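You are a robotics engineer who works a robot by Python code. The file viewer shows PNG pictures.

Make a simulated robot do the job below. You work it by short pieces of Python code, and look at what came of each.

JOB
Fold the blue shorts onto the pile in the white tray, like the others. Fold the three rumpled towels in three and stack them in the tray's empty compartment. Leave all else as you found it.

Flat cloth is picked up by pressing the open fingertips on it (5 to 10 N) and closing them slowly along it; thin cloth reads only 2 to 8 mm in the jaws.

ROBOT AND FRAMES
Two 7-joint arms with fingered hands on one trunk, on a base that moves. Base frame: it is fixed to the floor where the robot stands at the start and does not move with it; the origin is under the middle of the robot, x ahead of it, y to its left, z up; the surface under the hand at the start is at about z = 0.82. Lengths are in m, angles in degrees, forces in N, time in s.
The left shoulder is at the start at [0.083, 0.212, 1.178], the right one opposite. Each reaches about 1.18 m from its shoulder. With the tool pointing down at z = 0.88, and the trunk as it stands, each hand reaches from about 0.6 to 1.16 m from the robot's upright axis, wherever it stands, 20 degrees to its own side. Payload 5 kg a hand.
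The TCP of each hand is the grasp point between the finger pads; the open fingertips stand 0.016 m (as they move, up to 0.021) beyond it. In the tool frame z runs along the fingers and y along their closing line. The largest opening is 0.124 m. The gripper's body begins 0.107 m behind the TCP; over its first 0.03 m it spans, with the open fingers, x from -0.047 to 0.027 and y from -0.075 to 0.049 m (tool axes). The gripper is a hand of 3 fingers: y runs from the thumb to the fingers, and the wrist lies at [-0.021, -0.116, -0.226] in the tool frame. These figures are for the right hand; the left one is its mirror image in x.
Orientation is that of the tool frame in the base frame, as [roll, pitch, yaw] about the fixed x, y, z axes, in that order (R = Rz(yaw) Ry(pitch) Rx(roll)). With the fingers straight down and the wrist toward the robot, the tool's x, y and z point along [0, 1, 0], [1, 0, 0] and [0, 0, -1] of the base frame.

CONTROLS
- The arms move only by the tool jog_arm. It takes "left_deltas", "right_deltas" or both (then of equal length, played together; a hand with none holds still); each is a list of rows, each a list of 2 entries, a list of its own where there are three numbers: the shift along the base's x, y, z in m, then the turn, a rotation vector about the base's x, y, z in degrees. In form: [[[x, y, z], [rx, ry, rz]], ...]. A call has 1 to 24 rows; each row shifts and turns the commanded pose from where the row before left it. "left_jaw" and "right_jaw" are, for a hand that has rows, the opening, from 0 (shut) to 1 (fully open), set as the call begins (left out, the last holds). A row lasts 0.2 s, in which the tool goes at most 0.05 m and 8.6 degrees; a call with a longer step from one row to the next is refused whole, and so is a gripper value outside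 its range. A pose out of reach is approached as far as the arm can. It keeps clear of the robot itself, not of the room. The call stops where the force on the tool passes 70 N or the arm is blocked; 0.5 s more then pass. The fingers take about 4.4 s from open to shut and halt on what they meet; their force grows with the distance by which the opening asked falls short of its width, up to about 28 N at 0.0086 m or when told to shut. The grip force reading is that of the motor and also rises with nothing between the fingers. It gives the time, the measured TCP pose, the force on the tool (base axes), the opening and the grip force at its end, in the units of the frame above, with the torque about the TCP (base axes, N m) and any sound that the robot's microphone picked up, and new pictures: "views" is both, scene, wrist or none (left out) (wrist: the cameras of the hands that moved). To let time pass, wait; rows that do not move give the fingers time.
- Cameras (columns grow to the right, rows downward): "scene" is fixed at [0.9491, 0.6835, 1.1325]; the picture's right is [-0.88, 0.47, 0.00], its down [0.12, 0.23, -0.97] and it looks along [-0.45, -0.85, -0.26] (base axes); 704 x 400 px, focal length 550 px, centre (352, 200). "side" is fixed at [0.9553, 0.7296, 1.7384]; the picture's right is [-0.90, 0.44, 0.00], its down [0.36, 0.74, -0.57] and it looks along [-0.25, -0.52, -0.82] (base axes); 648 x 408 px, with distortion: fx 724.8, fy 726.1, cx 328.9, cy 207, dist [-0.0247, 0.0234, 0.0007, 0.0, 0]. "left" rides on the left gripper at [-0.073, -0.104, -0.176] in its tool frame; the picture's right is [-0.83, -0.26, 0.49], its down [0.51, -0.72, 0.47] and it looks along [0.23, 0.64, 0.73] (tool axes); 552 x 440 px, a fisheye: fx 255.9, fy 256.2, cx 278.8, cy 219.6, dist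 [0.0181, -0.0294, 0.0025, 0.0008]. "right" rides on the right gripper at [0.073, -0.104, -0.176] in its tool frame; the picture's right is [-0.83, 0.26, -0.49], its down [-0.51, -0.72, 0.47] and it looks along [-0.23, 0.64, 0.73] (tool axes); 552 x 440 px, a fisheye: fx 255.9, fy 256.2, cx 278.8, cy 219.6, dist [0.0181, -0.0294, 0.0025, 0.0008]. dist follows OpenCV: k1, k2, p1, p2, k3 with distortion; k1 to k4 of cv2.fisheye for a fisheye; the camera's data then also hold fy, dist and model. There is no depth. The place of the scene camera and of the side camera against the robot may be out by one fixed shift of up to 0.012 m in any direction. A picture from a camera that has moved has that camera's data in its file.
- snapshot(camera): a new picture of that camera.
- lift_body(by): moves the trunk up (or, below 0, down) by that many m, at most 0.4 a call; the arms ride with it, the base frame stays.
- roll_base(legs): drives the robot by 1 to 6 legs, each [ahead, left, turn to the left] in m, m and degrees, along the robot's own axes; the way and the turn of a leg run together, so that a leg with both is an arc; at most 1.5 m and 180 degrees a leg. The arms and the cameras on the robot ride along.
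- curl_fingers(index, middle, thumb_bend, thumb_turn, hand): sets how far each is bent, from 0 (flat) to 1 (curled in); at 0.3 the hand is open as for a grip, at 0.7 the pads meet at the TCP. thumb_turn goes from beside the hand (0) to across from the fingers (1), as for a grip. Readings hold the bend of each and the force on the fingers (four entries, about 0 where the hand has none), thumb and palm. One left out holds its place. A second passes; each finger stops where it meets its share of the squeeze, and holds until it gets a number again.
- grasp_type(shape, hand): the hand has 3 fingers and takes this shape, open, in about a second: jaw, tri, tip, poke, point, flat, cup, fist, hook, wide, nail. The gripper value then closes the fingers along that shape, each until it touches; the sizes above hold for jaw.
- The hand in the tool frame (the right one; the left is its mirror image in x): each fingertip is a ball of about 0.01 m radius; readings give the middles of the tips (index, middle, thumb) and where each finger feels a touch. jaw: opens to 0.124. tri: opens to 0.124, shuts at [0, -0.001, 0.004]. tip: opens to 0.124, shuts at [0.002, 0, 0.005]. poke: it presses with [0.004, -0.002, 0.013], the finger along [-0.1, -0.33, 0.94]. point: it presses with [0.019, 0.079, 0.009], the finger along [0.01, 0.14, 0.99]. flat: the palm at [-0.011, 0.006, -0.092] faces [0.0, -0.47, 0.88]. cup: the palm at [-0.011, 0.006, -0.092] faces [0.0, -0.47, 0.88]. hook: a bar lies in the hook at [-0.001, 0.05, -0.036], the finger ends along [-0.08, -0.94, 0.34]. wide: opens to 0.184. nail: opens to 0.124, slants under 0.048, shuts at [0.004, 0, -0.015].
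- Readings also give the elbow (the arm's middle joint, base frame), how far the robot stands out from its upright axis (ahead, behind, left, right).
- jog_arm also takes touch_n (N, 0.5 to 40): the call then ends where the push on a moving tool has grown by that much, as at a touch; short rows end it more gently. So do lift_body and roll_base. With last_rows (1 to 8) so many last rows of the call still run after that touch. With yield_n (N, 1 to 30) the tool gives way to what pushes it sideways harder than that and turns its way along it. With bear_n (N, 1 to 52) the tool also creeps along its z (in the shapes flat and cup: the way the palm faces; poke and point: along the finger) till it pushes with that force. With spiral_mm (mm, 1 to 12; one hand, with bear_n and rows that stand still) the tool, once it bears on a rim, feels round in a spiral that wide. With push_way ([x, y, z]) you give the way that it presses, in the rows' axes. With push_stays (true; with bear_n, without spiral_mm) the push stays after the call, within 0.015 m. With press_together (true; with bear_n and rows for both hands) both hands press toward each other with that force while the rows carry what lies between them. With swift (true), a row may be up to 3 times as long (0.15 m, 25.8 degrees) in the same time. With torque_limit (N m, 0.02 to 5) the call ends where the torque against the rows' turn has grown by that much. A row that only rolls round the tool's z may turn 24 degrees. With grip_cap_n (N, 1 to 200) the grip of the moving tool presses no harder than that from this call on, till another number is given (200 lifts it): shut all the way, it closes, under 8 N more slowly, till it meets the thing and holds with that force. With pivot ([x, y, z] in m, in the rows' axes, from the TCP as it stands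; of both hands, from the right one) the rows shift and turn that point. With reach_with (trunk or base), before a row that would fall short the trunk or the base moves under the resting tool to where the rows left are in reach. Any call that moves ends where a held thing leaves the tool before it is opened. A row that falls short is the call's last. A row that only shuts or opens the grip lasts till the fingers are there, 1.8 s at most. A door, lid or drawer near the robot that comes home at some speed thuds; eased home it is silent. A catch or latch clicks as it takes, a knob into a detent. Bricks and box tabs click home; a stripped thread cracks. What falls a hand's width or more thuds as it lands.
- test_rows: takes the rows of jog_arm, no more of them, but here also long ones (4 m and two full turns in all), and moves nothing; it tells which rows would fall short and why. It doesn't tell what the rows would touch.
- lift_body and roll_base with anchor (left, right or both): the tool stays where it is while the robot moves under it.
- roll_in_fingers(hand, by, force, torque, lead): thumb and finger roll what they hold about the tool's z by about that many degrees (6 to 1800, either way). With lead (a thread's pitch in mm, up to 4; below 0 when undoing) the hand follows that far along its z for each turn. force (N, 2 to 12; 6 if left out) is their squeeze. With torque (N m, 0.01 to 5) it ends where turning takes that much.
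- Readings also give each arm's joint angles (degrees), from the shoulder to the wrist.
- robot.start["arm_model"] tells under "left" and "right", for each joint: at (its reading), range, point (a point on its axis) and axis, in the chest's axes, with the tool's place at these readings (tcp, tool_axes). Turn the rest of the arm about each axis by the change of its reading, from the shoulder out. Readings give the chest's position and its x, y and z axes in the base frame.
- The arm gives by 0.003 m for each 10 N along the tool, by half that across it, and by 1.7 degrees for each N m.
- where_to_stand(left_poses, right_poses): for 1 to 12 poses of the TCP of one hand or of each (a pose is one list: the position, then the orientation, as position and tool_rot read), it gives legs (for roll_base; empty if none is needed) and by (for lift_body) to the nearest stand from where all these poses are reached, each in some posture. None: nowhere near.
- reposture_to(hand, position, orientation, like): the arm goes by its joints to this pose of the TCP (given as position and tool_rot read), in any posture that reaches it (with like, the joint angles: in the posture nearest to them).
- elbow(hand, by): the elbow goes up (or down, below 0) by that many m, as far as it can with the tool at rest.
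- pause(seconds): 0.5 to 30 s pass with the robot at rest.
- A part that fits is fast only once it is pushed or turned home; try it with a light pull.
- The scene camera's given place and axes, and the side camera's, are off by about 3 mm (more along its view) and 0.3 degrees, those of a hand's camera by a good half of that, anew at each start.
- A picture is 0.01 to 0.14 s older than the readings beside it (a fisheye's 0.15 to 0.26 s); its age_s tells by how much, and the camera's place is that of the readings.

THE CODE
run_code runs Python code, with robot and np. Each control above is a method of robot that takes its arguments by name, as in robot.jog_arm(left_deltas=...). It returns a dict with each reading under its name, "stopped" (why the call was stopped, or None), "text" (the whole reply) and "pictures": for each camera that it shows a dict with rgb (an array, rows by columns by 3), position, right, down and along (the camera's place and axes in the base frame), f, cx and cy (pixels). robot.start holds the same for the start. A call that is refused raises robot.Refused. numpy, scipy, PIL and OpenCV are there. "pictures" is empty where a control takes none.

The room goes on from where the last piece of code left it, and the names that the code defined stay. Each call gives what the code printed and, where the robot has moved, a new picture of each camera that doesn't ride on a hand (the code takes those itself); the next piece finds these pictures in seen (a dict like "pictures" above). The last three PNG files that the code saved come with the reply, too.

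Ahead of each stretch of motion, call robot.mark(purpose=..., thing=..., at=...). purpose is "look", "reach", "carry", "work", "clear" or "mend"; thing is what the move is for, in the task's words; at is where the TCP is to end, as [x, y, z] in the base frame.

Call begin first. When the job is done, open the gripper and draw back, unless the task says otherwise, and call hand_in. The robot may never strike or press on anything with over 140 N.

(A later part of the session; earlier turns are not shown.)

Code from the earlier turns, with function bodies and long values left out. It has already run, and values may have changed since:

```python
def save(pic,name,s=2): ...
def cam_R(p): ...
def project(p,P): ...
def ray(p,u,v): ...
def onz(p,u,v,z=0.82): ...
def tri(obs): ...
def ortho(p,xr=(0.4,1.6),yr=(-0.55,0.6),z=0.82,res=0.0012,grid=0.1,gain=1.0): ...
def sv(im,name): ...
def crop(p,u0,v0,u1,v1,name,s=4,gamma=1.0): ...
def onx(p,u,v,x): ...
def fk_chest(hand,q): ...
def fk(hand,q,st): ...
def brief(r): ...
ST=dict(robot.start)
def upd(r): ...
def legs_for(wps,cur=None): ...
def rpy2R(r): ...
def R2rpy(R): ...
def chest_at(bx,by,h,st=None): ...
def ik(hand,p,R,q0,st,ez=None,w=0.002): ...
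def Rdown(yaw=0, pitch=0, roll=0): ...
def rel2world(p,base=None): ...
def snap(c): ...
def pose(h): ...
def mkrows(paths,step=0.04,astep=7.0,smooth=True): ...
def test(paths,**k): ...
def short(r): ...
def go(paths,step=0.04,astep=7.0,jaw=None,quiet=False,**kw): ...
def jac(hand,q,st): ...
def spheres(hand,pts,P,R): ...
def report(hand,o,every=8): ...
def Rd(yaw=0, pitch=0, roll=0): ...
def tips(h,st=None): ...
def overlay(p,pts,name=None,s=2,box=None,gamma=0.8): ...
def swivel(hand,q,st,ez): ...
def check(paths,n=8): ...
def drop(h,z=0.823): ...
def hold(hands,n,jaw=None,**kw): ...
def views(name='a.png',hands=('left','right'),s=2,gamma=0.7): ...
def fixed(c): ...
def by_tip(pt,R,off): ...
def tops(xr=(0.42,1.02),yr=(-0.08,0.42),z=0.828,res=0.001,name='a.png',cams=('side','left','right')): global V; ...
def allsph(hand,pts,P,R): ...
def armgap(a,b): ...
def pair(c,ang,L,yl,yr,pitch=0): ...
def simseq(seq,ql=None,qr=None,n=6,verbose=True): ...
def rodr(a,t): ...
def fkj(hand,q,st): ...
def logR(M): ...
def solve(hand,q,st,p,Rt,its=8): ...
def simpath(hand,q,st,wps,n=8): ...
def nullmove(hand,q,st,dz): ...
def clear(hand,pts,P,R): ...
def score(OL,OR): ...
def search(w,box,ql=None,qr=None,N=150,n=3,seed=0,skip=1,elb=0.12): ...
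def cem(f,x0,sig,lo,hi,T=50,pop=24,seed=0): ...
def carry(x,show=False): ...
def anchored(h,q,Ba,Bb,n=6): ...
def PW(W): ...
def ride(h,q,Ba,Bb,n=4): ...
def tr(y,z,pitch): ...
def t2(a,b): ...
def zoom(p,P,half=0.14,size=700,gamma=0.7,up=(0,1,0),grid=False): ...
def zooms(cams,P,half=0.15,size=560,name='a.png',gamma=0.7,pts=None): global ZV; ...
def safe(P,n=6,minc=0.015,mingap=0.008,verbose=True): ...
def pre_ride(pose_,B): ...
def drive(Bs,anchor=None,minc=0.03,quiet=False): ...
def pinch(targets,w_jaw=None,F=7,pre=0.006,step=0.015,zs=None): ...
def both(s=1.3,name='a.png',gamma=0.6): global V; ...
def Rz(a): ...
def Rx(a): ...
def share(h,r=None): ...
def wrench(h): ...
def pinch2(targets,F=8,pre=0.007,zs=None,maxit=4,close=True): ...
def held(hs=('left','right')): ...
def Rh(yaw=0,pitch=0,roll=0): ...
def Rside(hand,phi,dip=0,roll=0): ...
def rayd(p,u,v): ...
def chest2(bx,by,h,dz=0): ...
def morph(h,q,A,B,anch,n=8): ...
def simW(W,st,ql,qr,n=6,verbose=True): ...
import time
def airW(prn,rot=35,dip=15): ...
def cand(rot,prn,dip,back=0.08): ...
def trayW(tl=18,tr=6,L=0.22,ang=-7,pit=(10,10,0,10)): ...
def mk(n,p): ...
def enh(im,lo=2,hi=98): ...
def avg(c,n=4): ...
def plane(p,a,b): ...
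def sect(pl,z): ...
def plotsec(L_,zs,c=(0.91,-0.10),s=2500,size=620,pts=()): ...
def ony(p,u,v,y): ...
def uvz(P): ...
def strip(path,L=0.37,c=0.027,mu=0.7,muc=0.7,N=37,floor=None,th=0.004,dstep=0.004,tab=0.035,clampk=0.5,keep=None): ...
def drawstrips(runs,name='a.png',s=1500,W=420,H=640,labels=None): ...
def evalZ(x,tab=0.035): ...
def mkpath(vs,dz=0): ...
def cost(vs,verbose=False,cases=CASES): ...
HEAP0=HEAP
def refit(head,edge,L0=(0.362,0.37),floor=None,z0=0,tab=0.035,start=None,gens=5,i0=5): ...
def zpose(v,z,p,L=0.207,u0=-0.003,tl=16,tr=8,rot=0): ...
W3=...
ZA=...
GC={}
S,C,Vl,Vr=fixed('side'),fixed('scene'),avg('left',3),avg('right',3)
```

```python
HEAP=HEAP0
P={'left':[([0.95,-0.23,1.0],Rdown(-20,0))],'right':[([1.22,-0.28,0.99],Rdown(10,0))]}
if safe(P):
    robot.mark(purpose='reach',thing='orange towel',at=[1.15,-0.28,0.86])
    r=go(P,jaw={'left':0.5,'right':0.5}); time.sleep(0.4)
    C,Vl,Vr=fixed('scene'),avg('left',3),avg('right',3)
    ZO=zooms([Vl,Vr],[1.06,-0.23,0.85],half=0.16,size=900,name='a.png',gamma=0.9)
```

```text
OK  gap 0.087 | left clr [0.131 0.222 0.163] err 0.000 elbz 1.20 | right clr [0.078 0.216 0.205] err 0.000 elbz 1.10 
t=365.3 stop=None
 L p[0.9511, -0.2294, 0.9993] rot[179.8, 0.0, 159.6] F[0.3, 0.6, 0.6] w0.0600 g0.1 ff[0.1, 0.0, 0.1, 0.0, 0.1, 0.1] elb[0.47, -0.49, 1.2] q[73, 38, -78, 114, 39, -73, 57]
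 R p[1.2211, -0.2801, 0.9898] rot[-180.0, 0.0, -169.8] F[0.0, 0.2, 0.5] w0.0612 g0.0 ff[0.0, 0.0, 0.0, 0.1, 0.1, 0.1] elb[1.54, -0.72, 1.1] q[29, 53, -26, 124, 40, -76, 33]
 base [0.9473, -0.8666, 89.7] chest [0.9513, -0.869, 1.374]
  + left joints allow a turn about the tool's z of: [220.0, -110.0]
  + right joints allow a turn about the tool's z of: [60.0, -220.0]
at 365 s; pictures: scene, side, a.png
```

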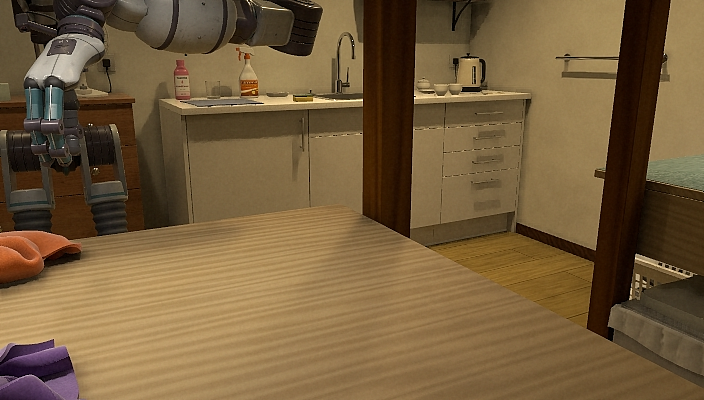

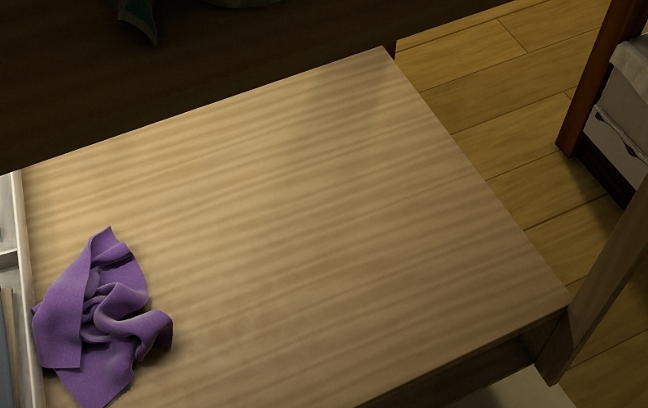

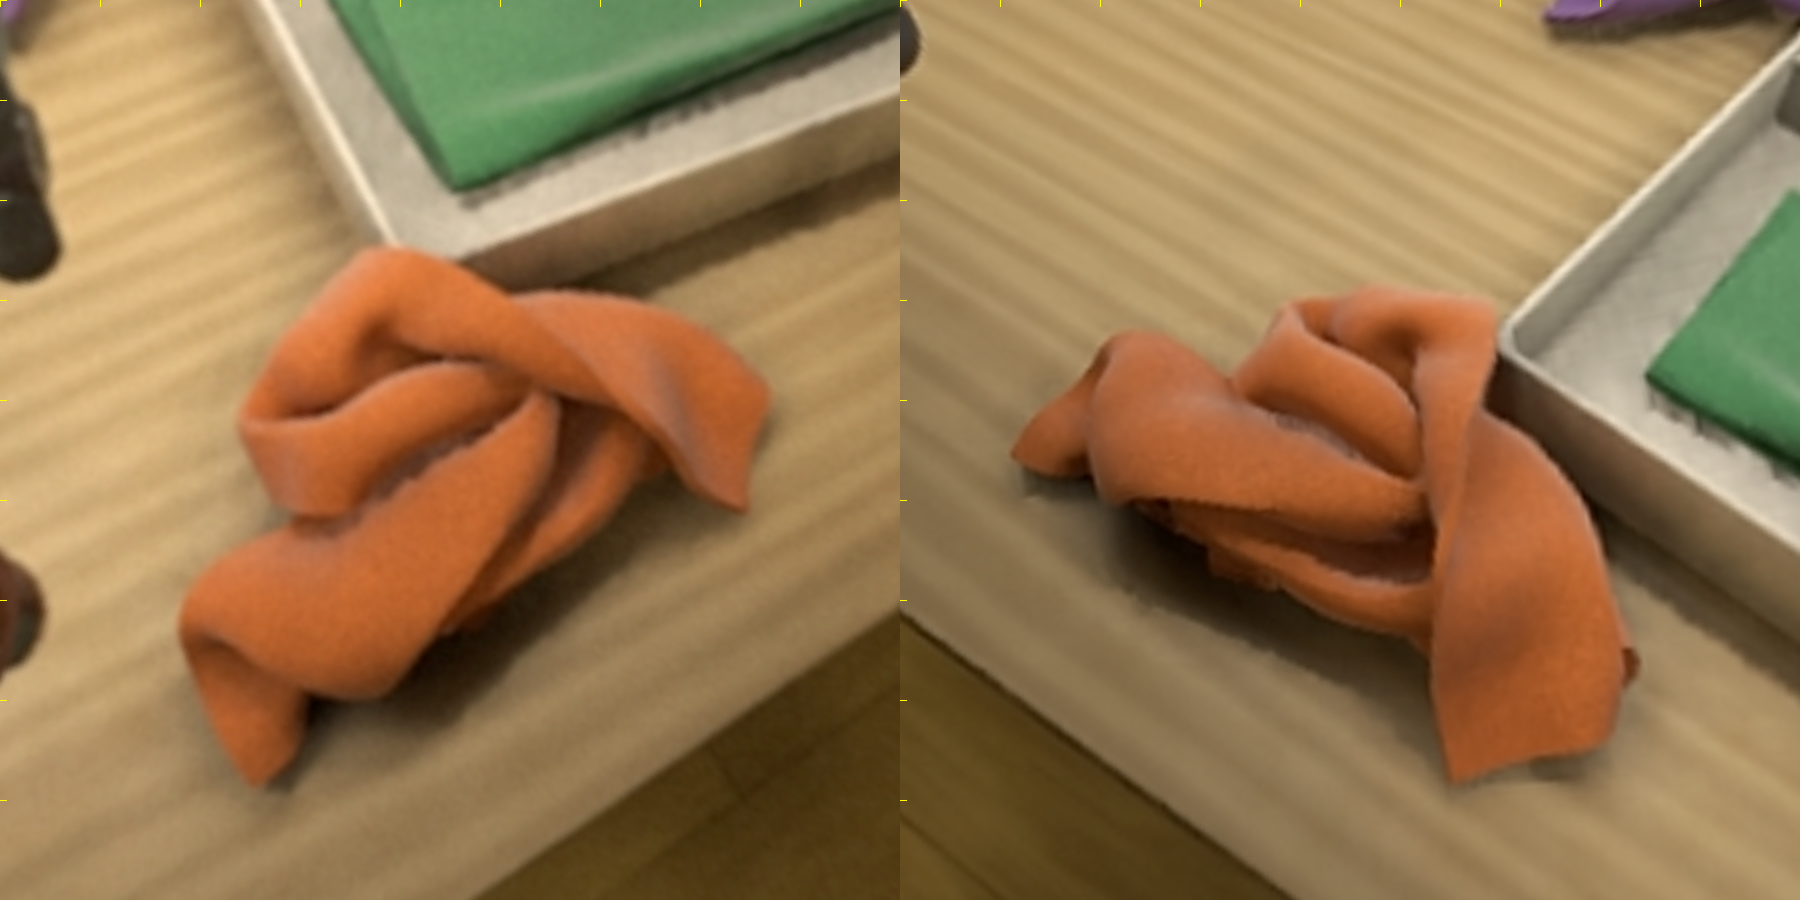

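```python
def match(pa,uva,pb,polyb):
    """point uva in pa against polyline in pb -> 3D"""
    poly=np.array(polyb,float); best=None
    for i in range(len(poly)-1):
        for t in np.linspace(0,1,30):
            uv=poly[i]*(1-t)+poly[i+1]*t; X=tri([(pa,*uva),(pb,*uv)])
            if best is None or X[1][0]<best[1][0]: best=(X[0],X[1],uv.round())
    return best
print('O1',tri([(ZO[0],745,511),(ZO[1],553,783)])); print('O2',tri([(ZO[0],258,787),(ZO[1],112,458)]))
A_r=[(553,783),(540,730),(532,680),(535,620),(548,550),(565,480),(580,400),(595,330),(595,305)]
for uv in [(705,492),(680,468),(650,432),(600,380),(550,325),(510,295),(450,262)]: print('A',uv,match(ZO[0],uv,ZO[1],A_r))
B_r=[(553,783),(620,760),(690,748),(712,735),(722,680)]
for uv in [(750,460),(765,420),(769,395)]: print('B',uv,match(ZO[0],uv,ZO[1],B_r))
C_r=[(112,458),(130,420),(165,395),(190,375),(205,345),(235,332)]
for uv in [(235,745),(210,695),(185,640),(180,615)]: print('C',uv,match(ZO[0],uv,ZO[1],C_r))
D_r=[(112,458),(135,473),(165,478),(190,470)]
for uv in [(280,768),(298,745),(305,700)]: print('D',uv,match(ZO[0],uv,ZO[1],D_r))
ZQ=zooms([Vl,Vr],[1.15,-0.27,0.845],half=0.07,size=700,name='a.png',gamma=0.8)
ZQ2=zooms([Vl,Vr,C],[0.97,-0.265,0.845],half=0.07,size=600,name='b.png',gamma=0.8)
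```

```text
O1 (array([ 1.1481, -0.3006,  0.8187]), array([0.0012, 0.0012]))
O2 (array([ 0.9462, -0.2909,  0.8256]), array([0.0006, 0.0006]))
A (705, 492) (array([ 1.1322, -0.2888,  0.8374]), array([0.0001, 0.0001]), array([536., 706.]))
A (680, 468) (array([ 1.1245, -0.2795,  0.8508]), array([0.0001, 0.0001]), array([533., 655.]))
A (650, 432) (array([ 1.1178, -0.2665,  0.8652]), array([0.0001, 0.0001]), array([540., 593.]))
A (600, 380) (array([ 1.1102, -0.2452,  0.8767]), array([0.0001, 0.0001]), array([557., 514.]))
A (550, 325) (array([ 1.1029, -0.2243,  0.8889]), array([0.0002, 0.0002]), array([573., 436.]))
A (510, 295) (array([ 1.097 , -0.2089,  0.8921]), array([0.0001, 0.0001]), array([583., 388.]))
A (450, 262) (array([ 1.0884, -0.1852,  0.8885]), array([0.0002, 0.0002]), array([594., 335.]))
B (750, 460) (array([ 1.1621, -0.2847,  0.8215]), array([0.0001, 0.0001]), array([618., 761.]))
B (765, 420) (array([ 1.1738, -0.2761,  0.8291]), array([0.0001, 0.0001]), array([666., 752.]))
B (769, 395) (array([ 1.1808, -0.2691,  0.8312]), array([0., 0.]), array([697., 744.]))
C (235, 745) (array([ 0.9471, -0.2766,  0.8358]), array([0.0001, 0.0001]), array([134., 417.]))
C (210, 695) (array([ 0.947 , -0.2561,  0.8303]), array([0.0001, 0.0001]), array([173., 389.]))
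C (185, 640) (array([ 0.949 , -0.2372,  0.8385]), array([0.0001, 0.0001]), array([204., 346.]))
C (180, 615) (array([ 0.9512, -0.2279,  0.8364]), array([0.0001, 0.0001]), array([225., 336.]))
D (280, 768) (array([ 0.9546, -0.287 ,  0.815 ]), array([0., 0.]), array([143., 474.]))
D (298, 745) (array([ 0.9636, -0.2837,  0.8162]), array([0., 0.]), array([166., 478.]))
D (305, 700) (array([ 0.9728, -0.2754,  0.8223]), array([0.0025, 0.0025]), array([190., 470.]))
at 365 s; pictures: a.png, b.png
```

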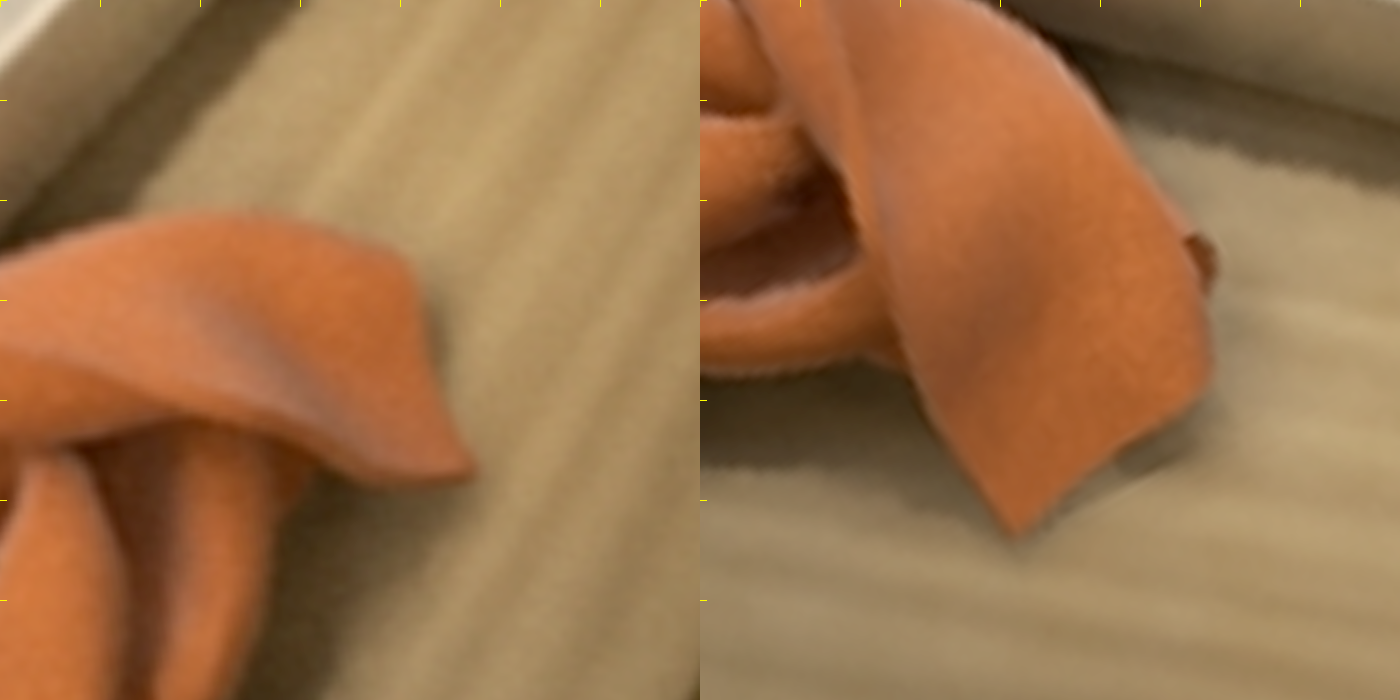

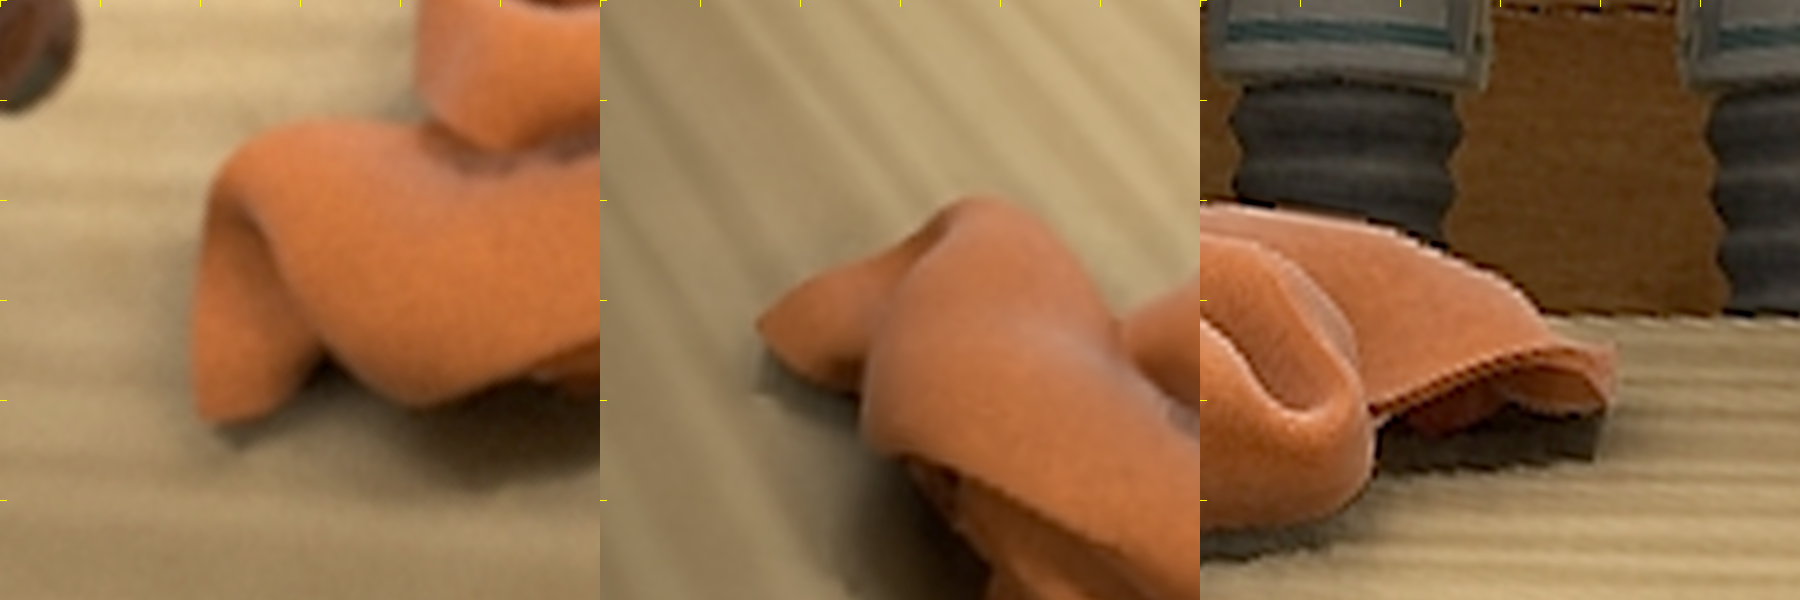

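```python
def scoop(e,yaw,pitch,zb,w=0.055,inside=0.032,out=0.018):
    R=Rdown(yaw,pitch); f=np.array([-np.sin(np.radians(yaw)),np.cos(np.radians(yaw)),0]); half=w/2+0.01
    th=R@np.array([0,-half,0.003]); z=zb+0.0125-th[2]
    p1=np.array([e[0],e[1],z])-f*out-np.r_[th[:2],0]; p2=np.array([e[0],e[1],z])+f*inside
    return R,p1,p2
HEAP=(0.96,1.5,-0.18,0.4,0,0.87)
for yaw,pit in [(-48,25),(-40,20)]:
    R,p1,p2=scoop([1.131,-0.287],yaw,pit,0.8185); print(p1.round(3),p2.round(3))
    Lp=(np.array([0.77,-0.2,1.05]),Rdown(-35,25))
    W=[(Lp,(p1+[0,0,0.06],R)),(Lp,(p1,R)),(Lp,(p2,R)),(Lp,(p2+[0,-0.01,0.1],R)),(Lp,(np.array([1.05,-0.2,1.15]),Rdown(-10,35))),((np.array([0.755,-0.175,1.12]),Rside('left',30,18)),(np.array([0.92,-0.07,1.31]),Rz(31)@Rx(55)@Rdown(20)))]
    simW(W,ST,ST['left_joint angles'],ST['right_joint angles'],n=4)
```

```text
[ 1.142 -0.277  0.85 ] [ 1.155 -0.266  0.85 ]
left maxerr 0.000 min clear post/table/shelf [0.111 0.259 0.276]
    [ 0.77 -0.2   1.05] [ 68.  66. -75. 118.  39. -27.  39.] elb [ 0.32 -0.65  1.26] [0.11 0.26 0.28]
    [ 0.77 -0.2   1.05] [ 68.  66. -75. 118.  39. -27.  39.] elb [ 0.32 -0.65  1.26] [0.11 0.29 0.29]
    [ 0.77 -0.2   1.05] [ 68.  66. -75. 118.  39. -27.  39.] elb [ 0.32 -0.65  1.26] [0.11 0.29 0.29]
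    [ 0.77 -0.2   1.05] [ 68.  66. -75. 118.  39. -27.  39.] elb [ 0.32 -0.65  1.26] [0.11 0.29 0.29]
    [ 0.77 -0.2   1.05] [ 68.  66. -75. 118.  39. -27.  39.] elb [ 0.32 -0.65  1.26] [0.11 0.29 0.29]
    [ 0.75 -0.18  1.12] [ 26.  55. -27. 121.  20. -32. 118.] elb [ 0.36 -0.74  1.11] [0.11 0.26 0.29]
right maxerr 0.000 min clear post/table/shelf [0.129 0.094 0.089]
    [ 1.14 -0.28  0.91] [  25.   24.  -43.  117.  -36. -108.   77.] elb [ 1.33 -0.7   0.95] [0.13 0.15 0.36]
    [ 1.14 -0.28  0.85] [  22.   23.  -45.  111.  -37. -103.   82.] elb [ 1.33 -0.72  0.94] [0.3  0.09 0.45]
    [ 1.15 -0.27  0.85] [  23.   24.  -44.  110.  -36. -101.   82.] elb [ 1.34 -0.72  0.94] [0.29 0.09 0.48]
    [ 1.15 -0.28  0.95] [  27.   25.  -42.  120.  -35. -110.   73.] elb [ 1.34 -0.69  0.95] [0.29 0.12 0.42]
    [ 1.05 -0.2   1.15] [ 43.  28. -42. 130. -14. -92.  53.] elb [ 1.37 -0.59  1.03] [0.26 0.2  0.27]
    [ 0.92 -0.07  1.31] [ 72.  38. -56. 107.  33. -26.  21.] elb [ 1.44 -0.49  1.21] [0.16 0.23 0.09]
armgap [0.13  0.177 0.196 0.177 0.147 0.169]
[ 1.141 -0.275  0.847] [ 1.152 -0.262  0.847]
left maxerr 0.000 min clear post/table/shelf [0.111 0.259 0.276]
    [ 0.77 -0.2   1.05] [ 68.  66. -75. 118.  39. -27.  39.] elb [ 0.32 -0.65  1.26] [0.11 0.26 0.28]
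    [ 0.77 -0.2   1.05] [ 68.  66. -75. 118.  39. -27.  39.] elb [ 0.32 -0.65  1.26] [0.11 0.29 0.29]
    [ 0.77 -0.2   1.05] [ 68.  66. -75. 118.  39. -27.  39.] elb [ 0.32 -0.65  1.26] [0.11 0.29 0.29]
    [ 0.77 -0.2   1.05] [ 68.  66. -75. 118.  39. -27.  39.] elb [ 0.32 -0.65  1.26] [0.11 0.29 0.29]
    [ 0.77 -0.2   1.05] [ 68.  66. -75. 118.  39. -27.  39.] elb [ 0.32 -0.65  1.26] [0.11 0.29 0.29]
    [ 0.75 -0.18  1.12] [ 26.  55. -27. 121.  20. -32. 118.] elb [ 0.36 -0.74  1.11] [0.11 0.26 0.29]
right maxerr 0.000 min clear post/table/shelf [0.125 0.101 0.089]
    [ 1.14 -0.27  0.91] [  24.   27.  -41.  120.  -27. -102.   73.] elb [ 1.36 -0.71  0.95] [0.13 0.16 0.36]
    [ 1.14 -0.27  0.85] [ 21.  27. -42. 114. -29. -96.  78.] elb [ 1.36 -0.73  0.95] [0.27 0.1  0.45]
    [ 1.15 -0.26  0.85] [ 22.  27. -41. 113. -28. -95.  78.] elb [ 1.36 -0.73  0.95] [0.27 0.1  0.47]
    [ 1.15 -0.27  0.95] [  26.   27.  -39.  123.  -25. -105.   70.] elb [ 1.36 -0.7   0.96] [0.27 0.13 0.41]
    [ 1.05 -0.2   1.15] [ 43.  28. -42. 130. -14. -92.  53.] elb [ 1.37 -0.59  1.03] [0.26 0.21 0.27]
    [ 0.92 -0.07  1.31] [ 72.  38. -56. 107.  33. -26.  21.] elb [ 1.44 -0.49  1.21] [0.16 0.23 0.09]
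armgap [0.135 0.194 0.209 0.194 0.152 0.169]
at 365 s; pictures: none, as the robot has not moved
```

```python
R,p1,p2=scoop([1.131,-0.287],-45,23,0.8185)
P={'left':[([0.85,-0.22,1.03],Rdown(-30,15)),([0.79,-0.21,1.05],Rdown(-40,25))],'right':[([1.18,-0.29,0.95],Rdown(-20,12)),(p1+[-0.004,-0.004,0.035],R)]}
if safe(P):
    robot.mark(purpose='reach',thing='orange towel',at=p2.round(3).tolist())
    r=go(P,jaw={'right':0.44}); time.sleep(0.4)
    Vl,Vr=avg('left',2),avg('right',2); T=tips('right')
    ZQ=zooms([Vl,Vr],[1.135,-0.28,0.845],half=0.08,size=800,name='a.png',gamma=0.8,pts=list(T)+[[1.131,-0.287,0.842],[1.148,-0.3006,0.8215],[1.1178,-0.2665,0.868]]); print(T)
```

```text
OK  gap 0.126 | left clr [0.11  0.253 0.272] err 0.000 elbz 1.27 | right clr [0.102 0.132 0.338] err 0.000 elbz 0.94 
t=368.2 stop=None
 L p[0.789, -0.2108, 1.0498] rot[155.1, 0.1, 140.3] F[0.5, 0.9, -0.4] w0.0600 g0.1 ff[0.1, 0.0, 0.1, 0.0, 0.1, 0.0] elb[0.32, -0.64, 1.27] q[70, 66, -78, 118, 45, -25, 32]
 R p[1.137, -0.2791, 0.8827] rot[157.0, 0.0, 134.9] F[0.2, 0.4, 0.6] w0.0551 g0.1 ff[0.0, 0.0, 0.1, 0.0, 0.0, 0.0] elb[1.33, -0.72, 0.94] q[23, 24, -43, 116, -34, -103, 77]
 base [0.9473, -0.8667, 89.7] chest [0.9506, -0.8696, 1.3741]
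  + left joints allow a turn about the tool's z of: [10.0, -140.0]
  + right joints allow a turn about the tool's z of: [90.0, -320.0]
[[ 1.1566 -0.2483  0.8926]
 [ 1.1731 -0.2636  0.8927]
 [ 1.1131 -0.3029  0.8647]]
at 368 s; pictures: scene, side, a.png
```

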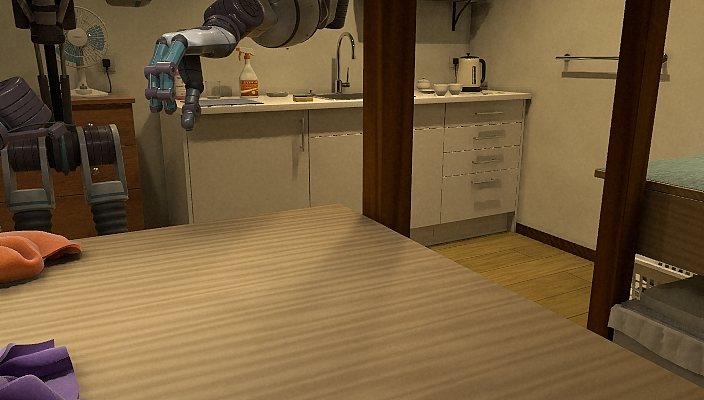

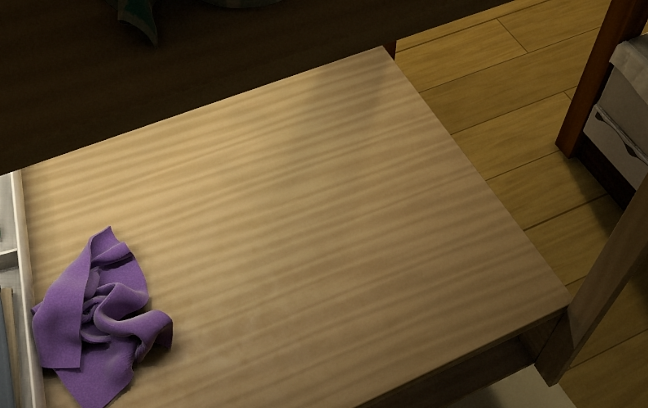

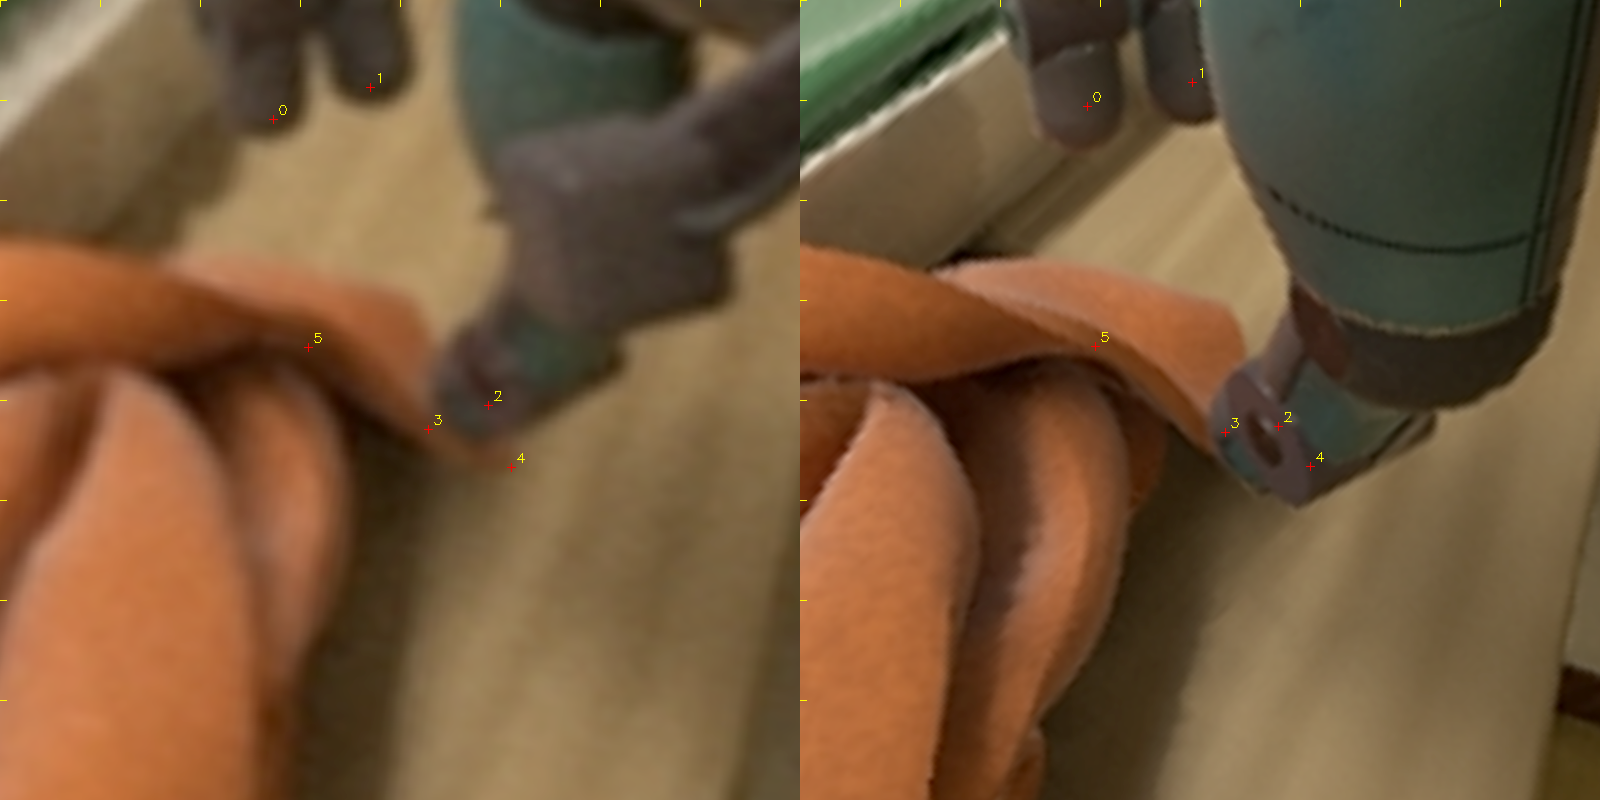

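```python
r=go({'right':[(p1,R),(p2,R)]},step=0.014,quiet=True); print(ST['right_contact_force'],ST['right_position'])
Vl,Vr=snap('left'),snap('right'); ZQ=zooms([Vl,Vr],[1.145,-0.275,0.845],half=0.07,size=700,name='b.png',gamma=0.8)
r=hold(['right'],2,jaw=0); held(['right'])
robot.mark(purpose='carry',thing='orange towel',at=[0.92,-0.07,1.31])
r=go({'right':[(p2+[-0.004,0,0.055],R)]},step=0.025,quiet=True); held(['right'])
time.sleep(0.3); Vl,Vr=snap('left'),snap('right'); ZQ=zooms([Vl,Vr],pose('right')[0],half=0.09,size=700,name='a.png',gamma=0.8)
```

```text
[0.1, 0.1, 1.4] [1.1532, -0.2641, 0.8484]
grip {'right': (28.0, [0.0037, 0.0025, -0.0136])}
grip {'right': (27.7, [0.0037, 0.0025, -0.0136])}
at 374 s; pictures: scene, side, b.png, a.png
```

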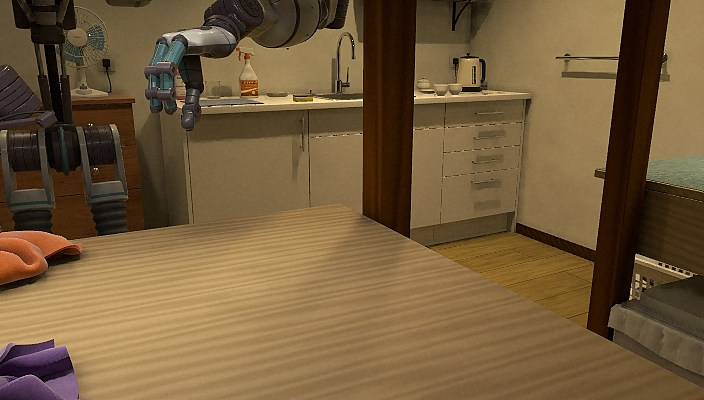

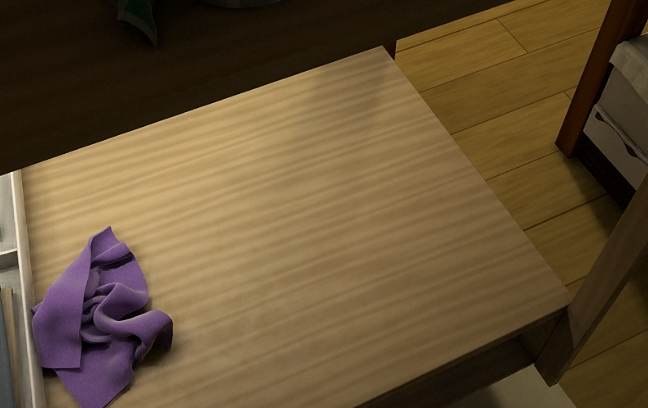

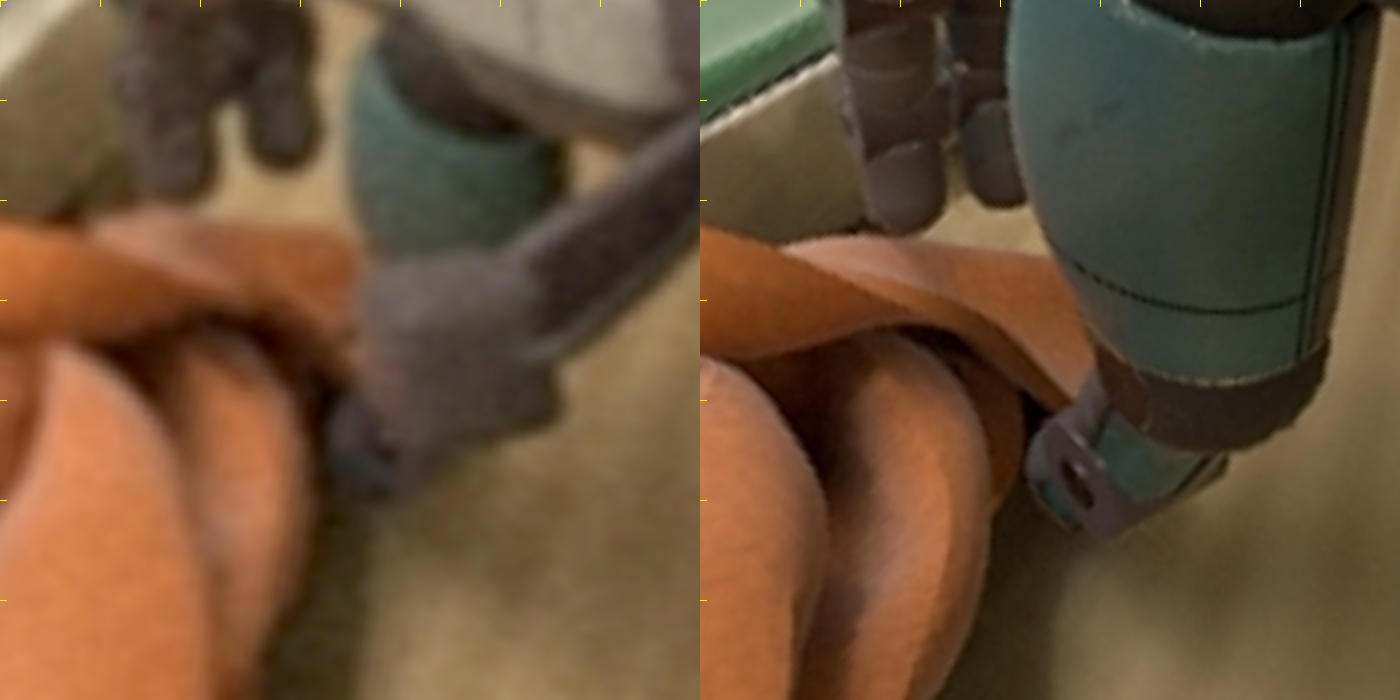

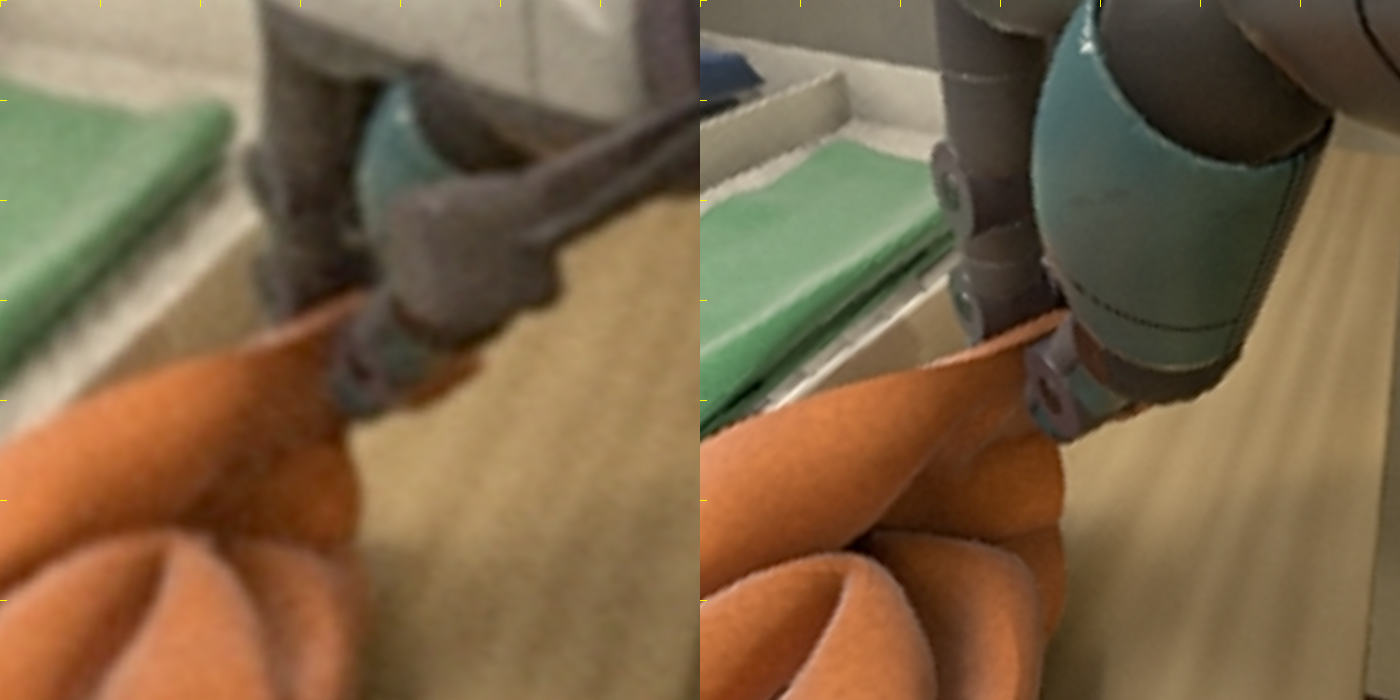

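```python
RRh=Rz(31)@Rx(55)@Rdown(20)
P={'left':[([0.78,-0.205,1.07],Rdown(-48,42)),([0.765,-0.19,1.10],Rside('left',36,32)),([0.755,-0.175,1.12],Rside('left',30,18))],
   'right':[([1.08,-0.23,1.10],Rdown(-25,30)),([1.0,-0.17,1.27],Rdown(5,42)),([0.91,-0.07,1.315],RRh)]}
if safe(P):
    r=go(P,step=0.035,jaw={'left':0.36}); held(['right']); time.sleep(2.5)
    C,Vl,Vr=fixed('scene'),snap('left'),snap('right')
    ZA=zooms([C,Vl,Vr],[0.91,-0.08,1.10],half=0.24,size=620)
```

```text
OK  gap 0.148 | left clr [0.097 0.216 0.292] err 0.000 elbz 0.96 | right clr [0.171 0.172 0.087] err 0.000 elbz 1.19 
t=381.6 stop=None
 L p[0.7563, -0.1742, 1.1207] rot[178.7, 72.0, -151.2] F[1.6, 2.4, -2.7] w0.0460 g0.1 ff[0.0, 0.0, 0.0, 0.0, 0.0, 0.1] elb[0.48, -0.76, 0.98] q[17, 34, -6, 120, 36, -43, 83]
 R p[0.9104, -0.0701, 1.3156] rot[126.7, 16.3, -136.9] F[0.7, 0.1, 0.1] w0.0000 g27.9 ff[0.0, 0.0, 0.0, 0.0, 0.0, 0.0] elb[1.42, -0.49, 1.19] q[69, 35, -52, 106, 37, -29, 14]
 base [0.9473, -0.8667, 89.7] chest [0.9505, -0.8699, 1.3742]
  + left joints allow a turn about the tool's z of: [360.0, -120.0]
  + right joints allow a turn about the tool's z of: [150.0, -20.0]
grip {'right': (27.9, [0.0027, 0.0025, -0.0136])}
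at 385 s; pictures: scene, side, a.png
```

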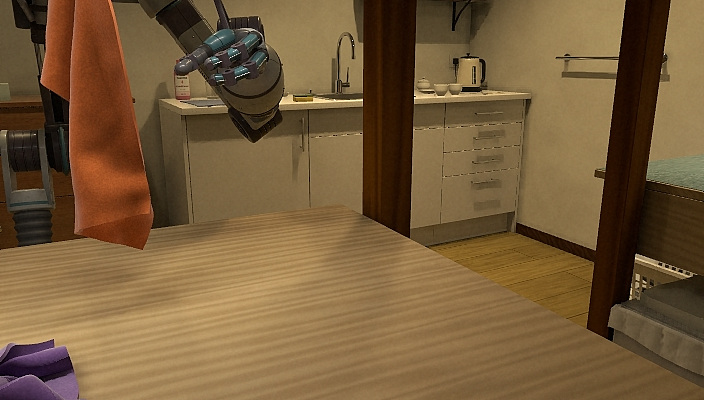

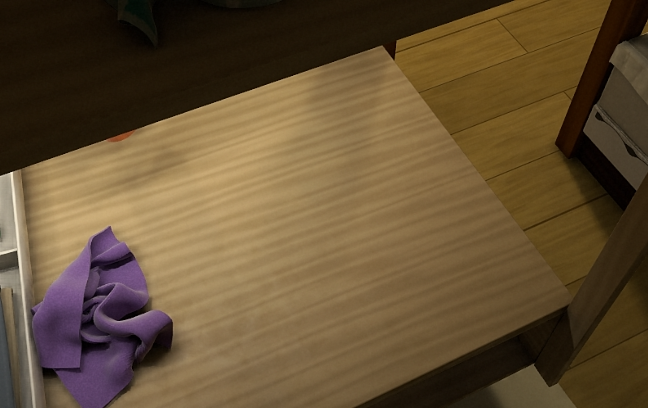

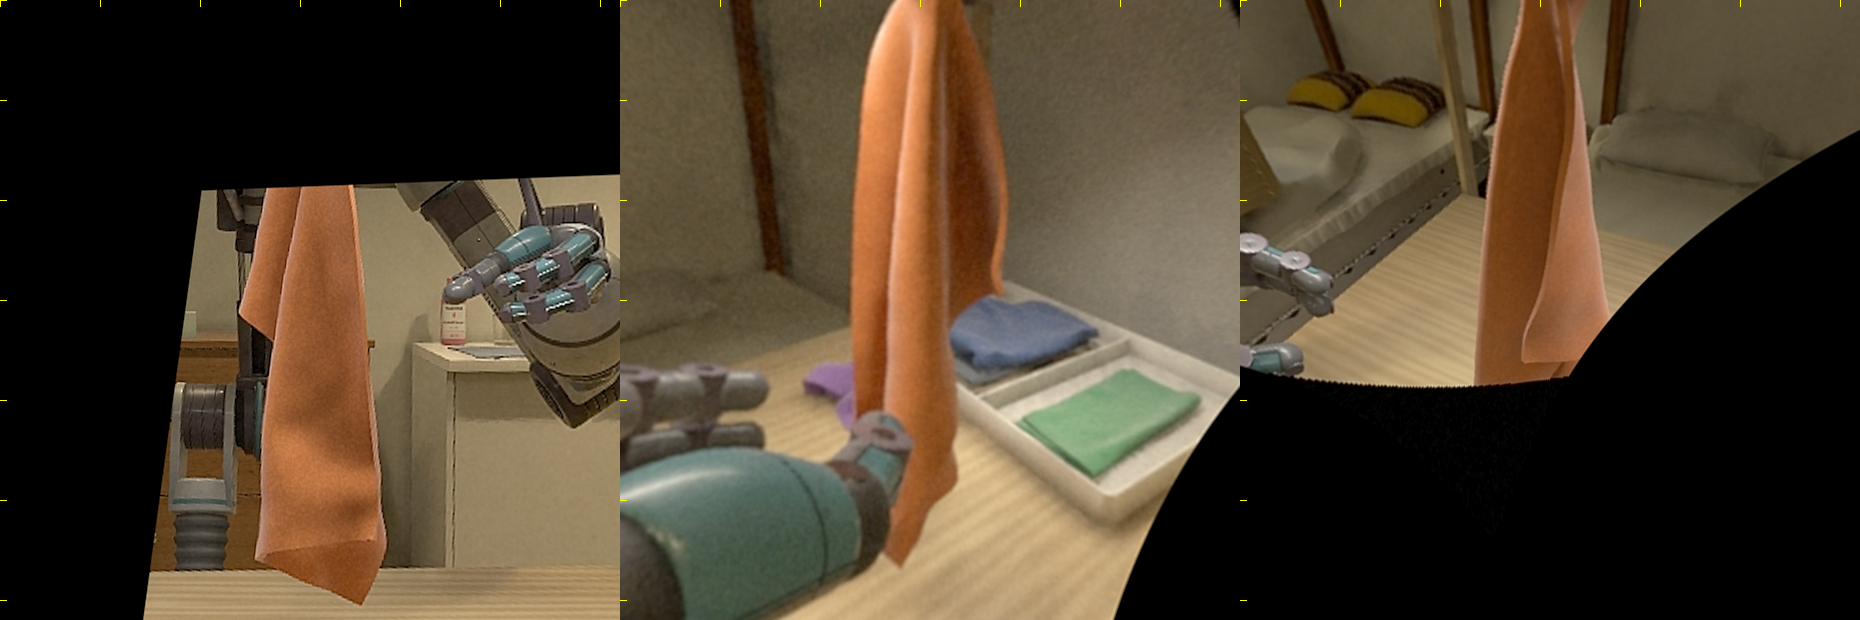

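```python
C,Vl,Vr=fixed('scene'),snap('left'),snap('right')
ZA=zooms([C,Vl,Vr],[0.93,-0.11,1.14],half=0.13,size=620)
ZB=zooms([Vl,Vr],pose('right')[0]-[0,0,0.04],half=0.10,size=700,name='b.png')
```

```text
at 390 s; pictures: a.png, b.png
```

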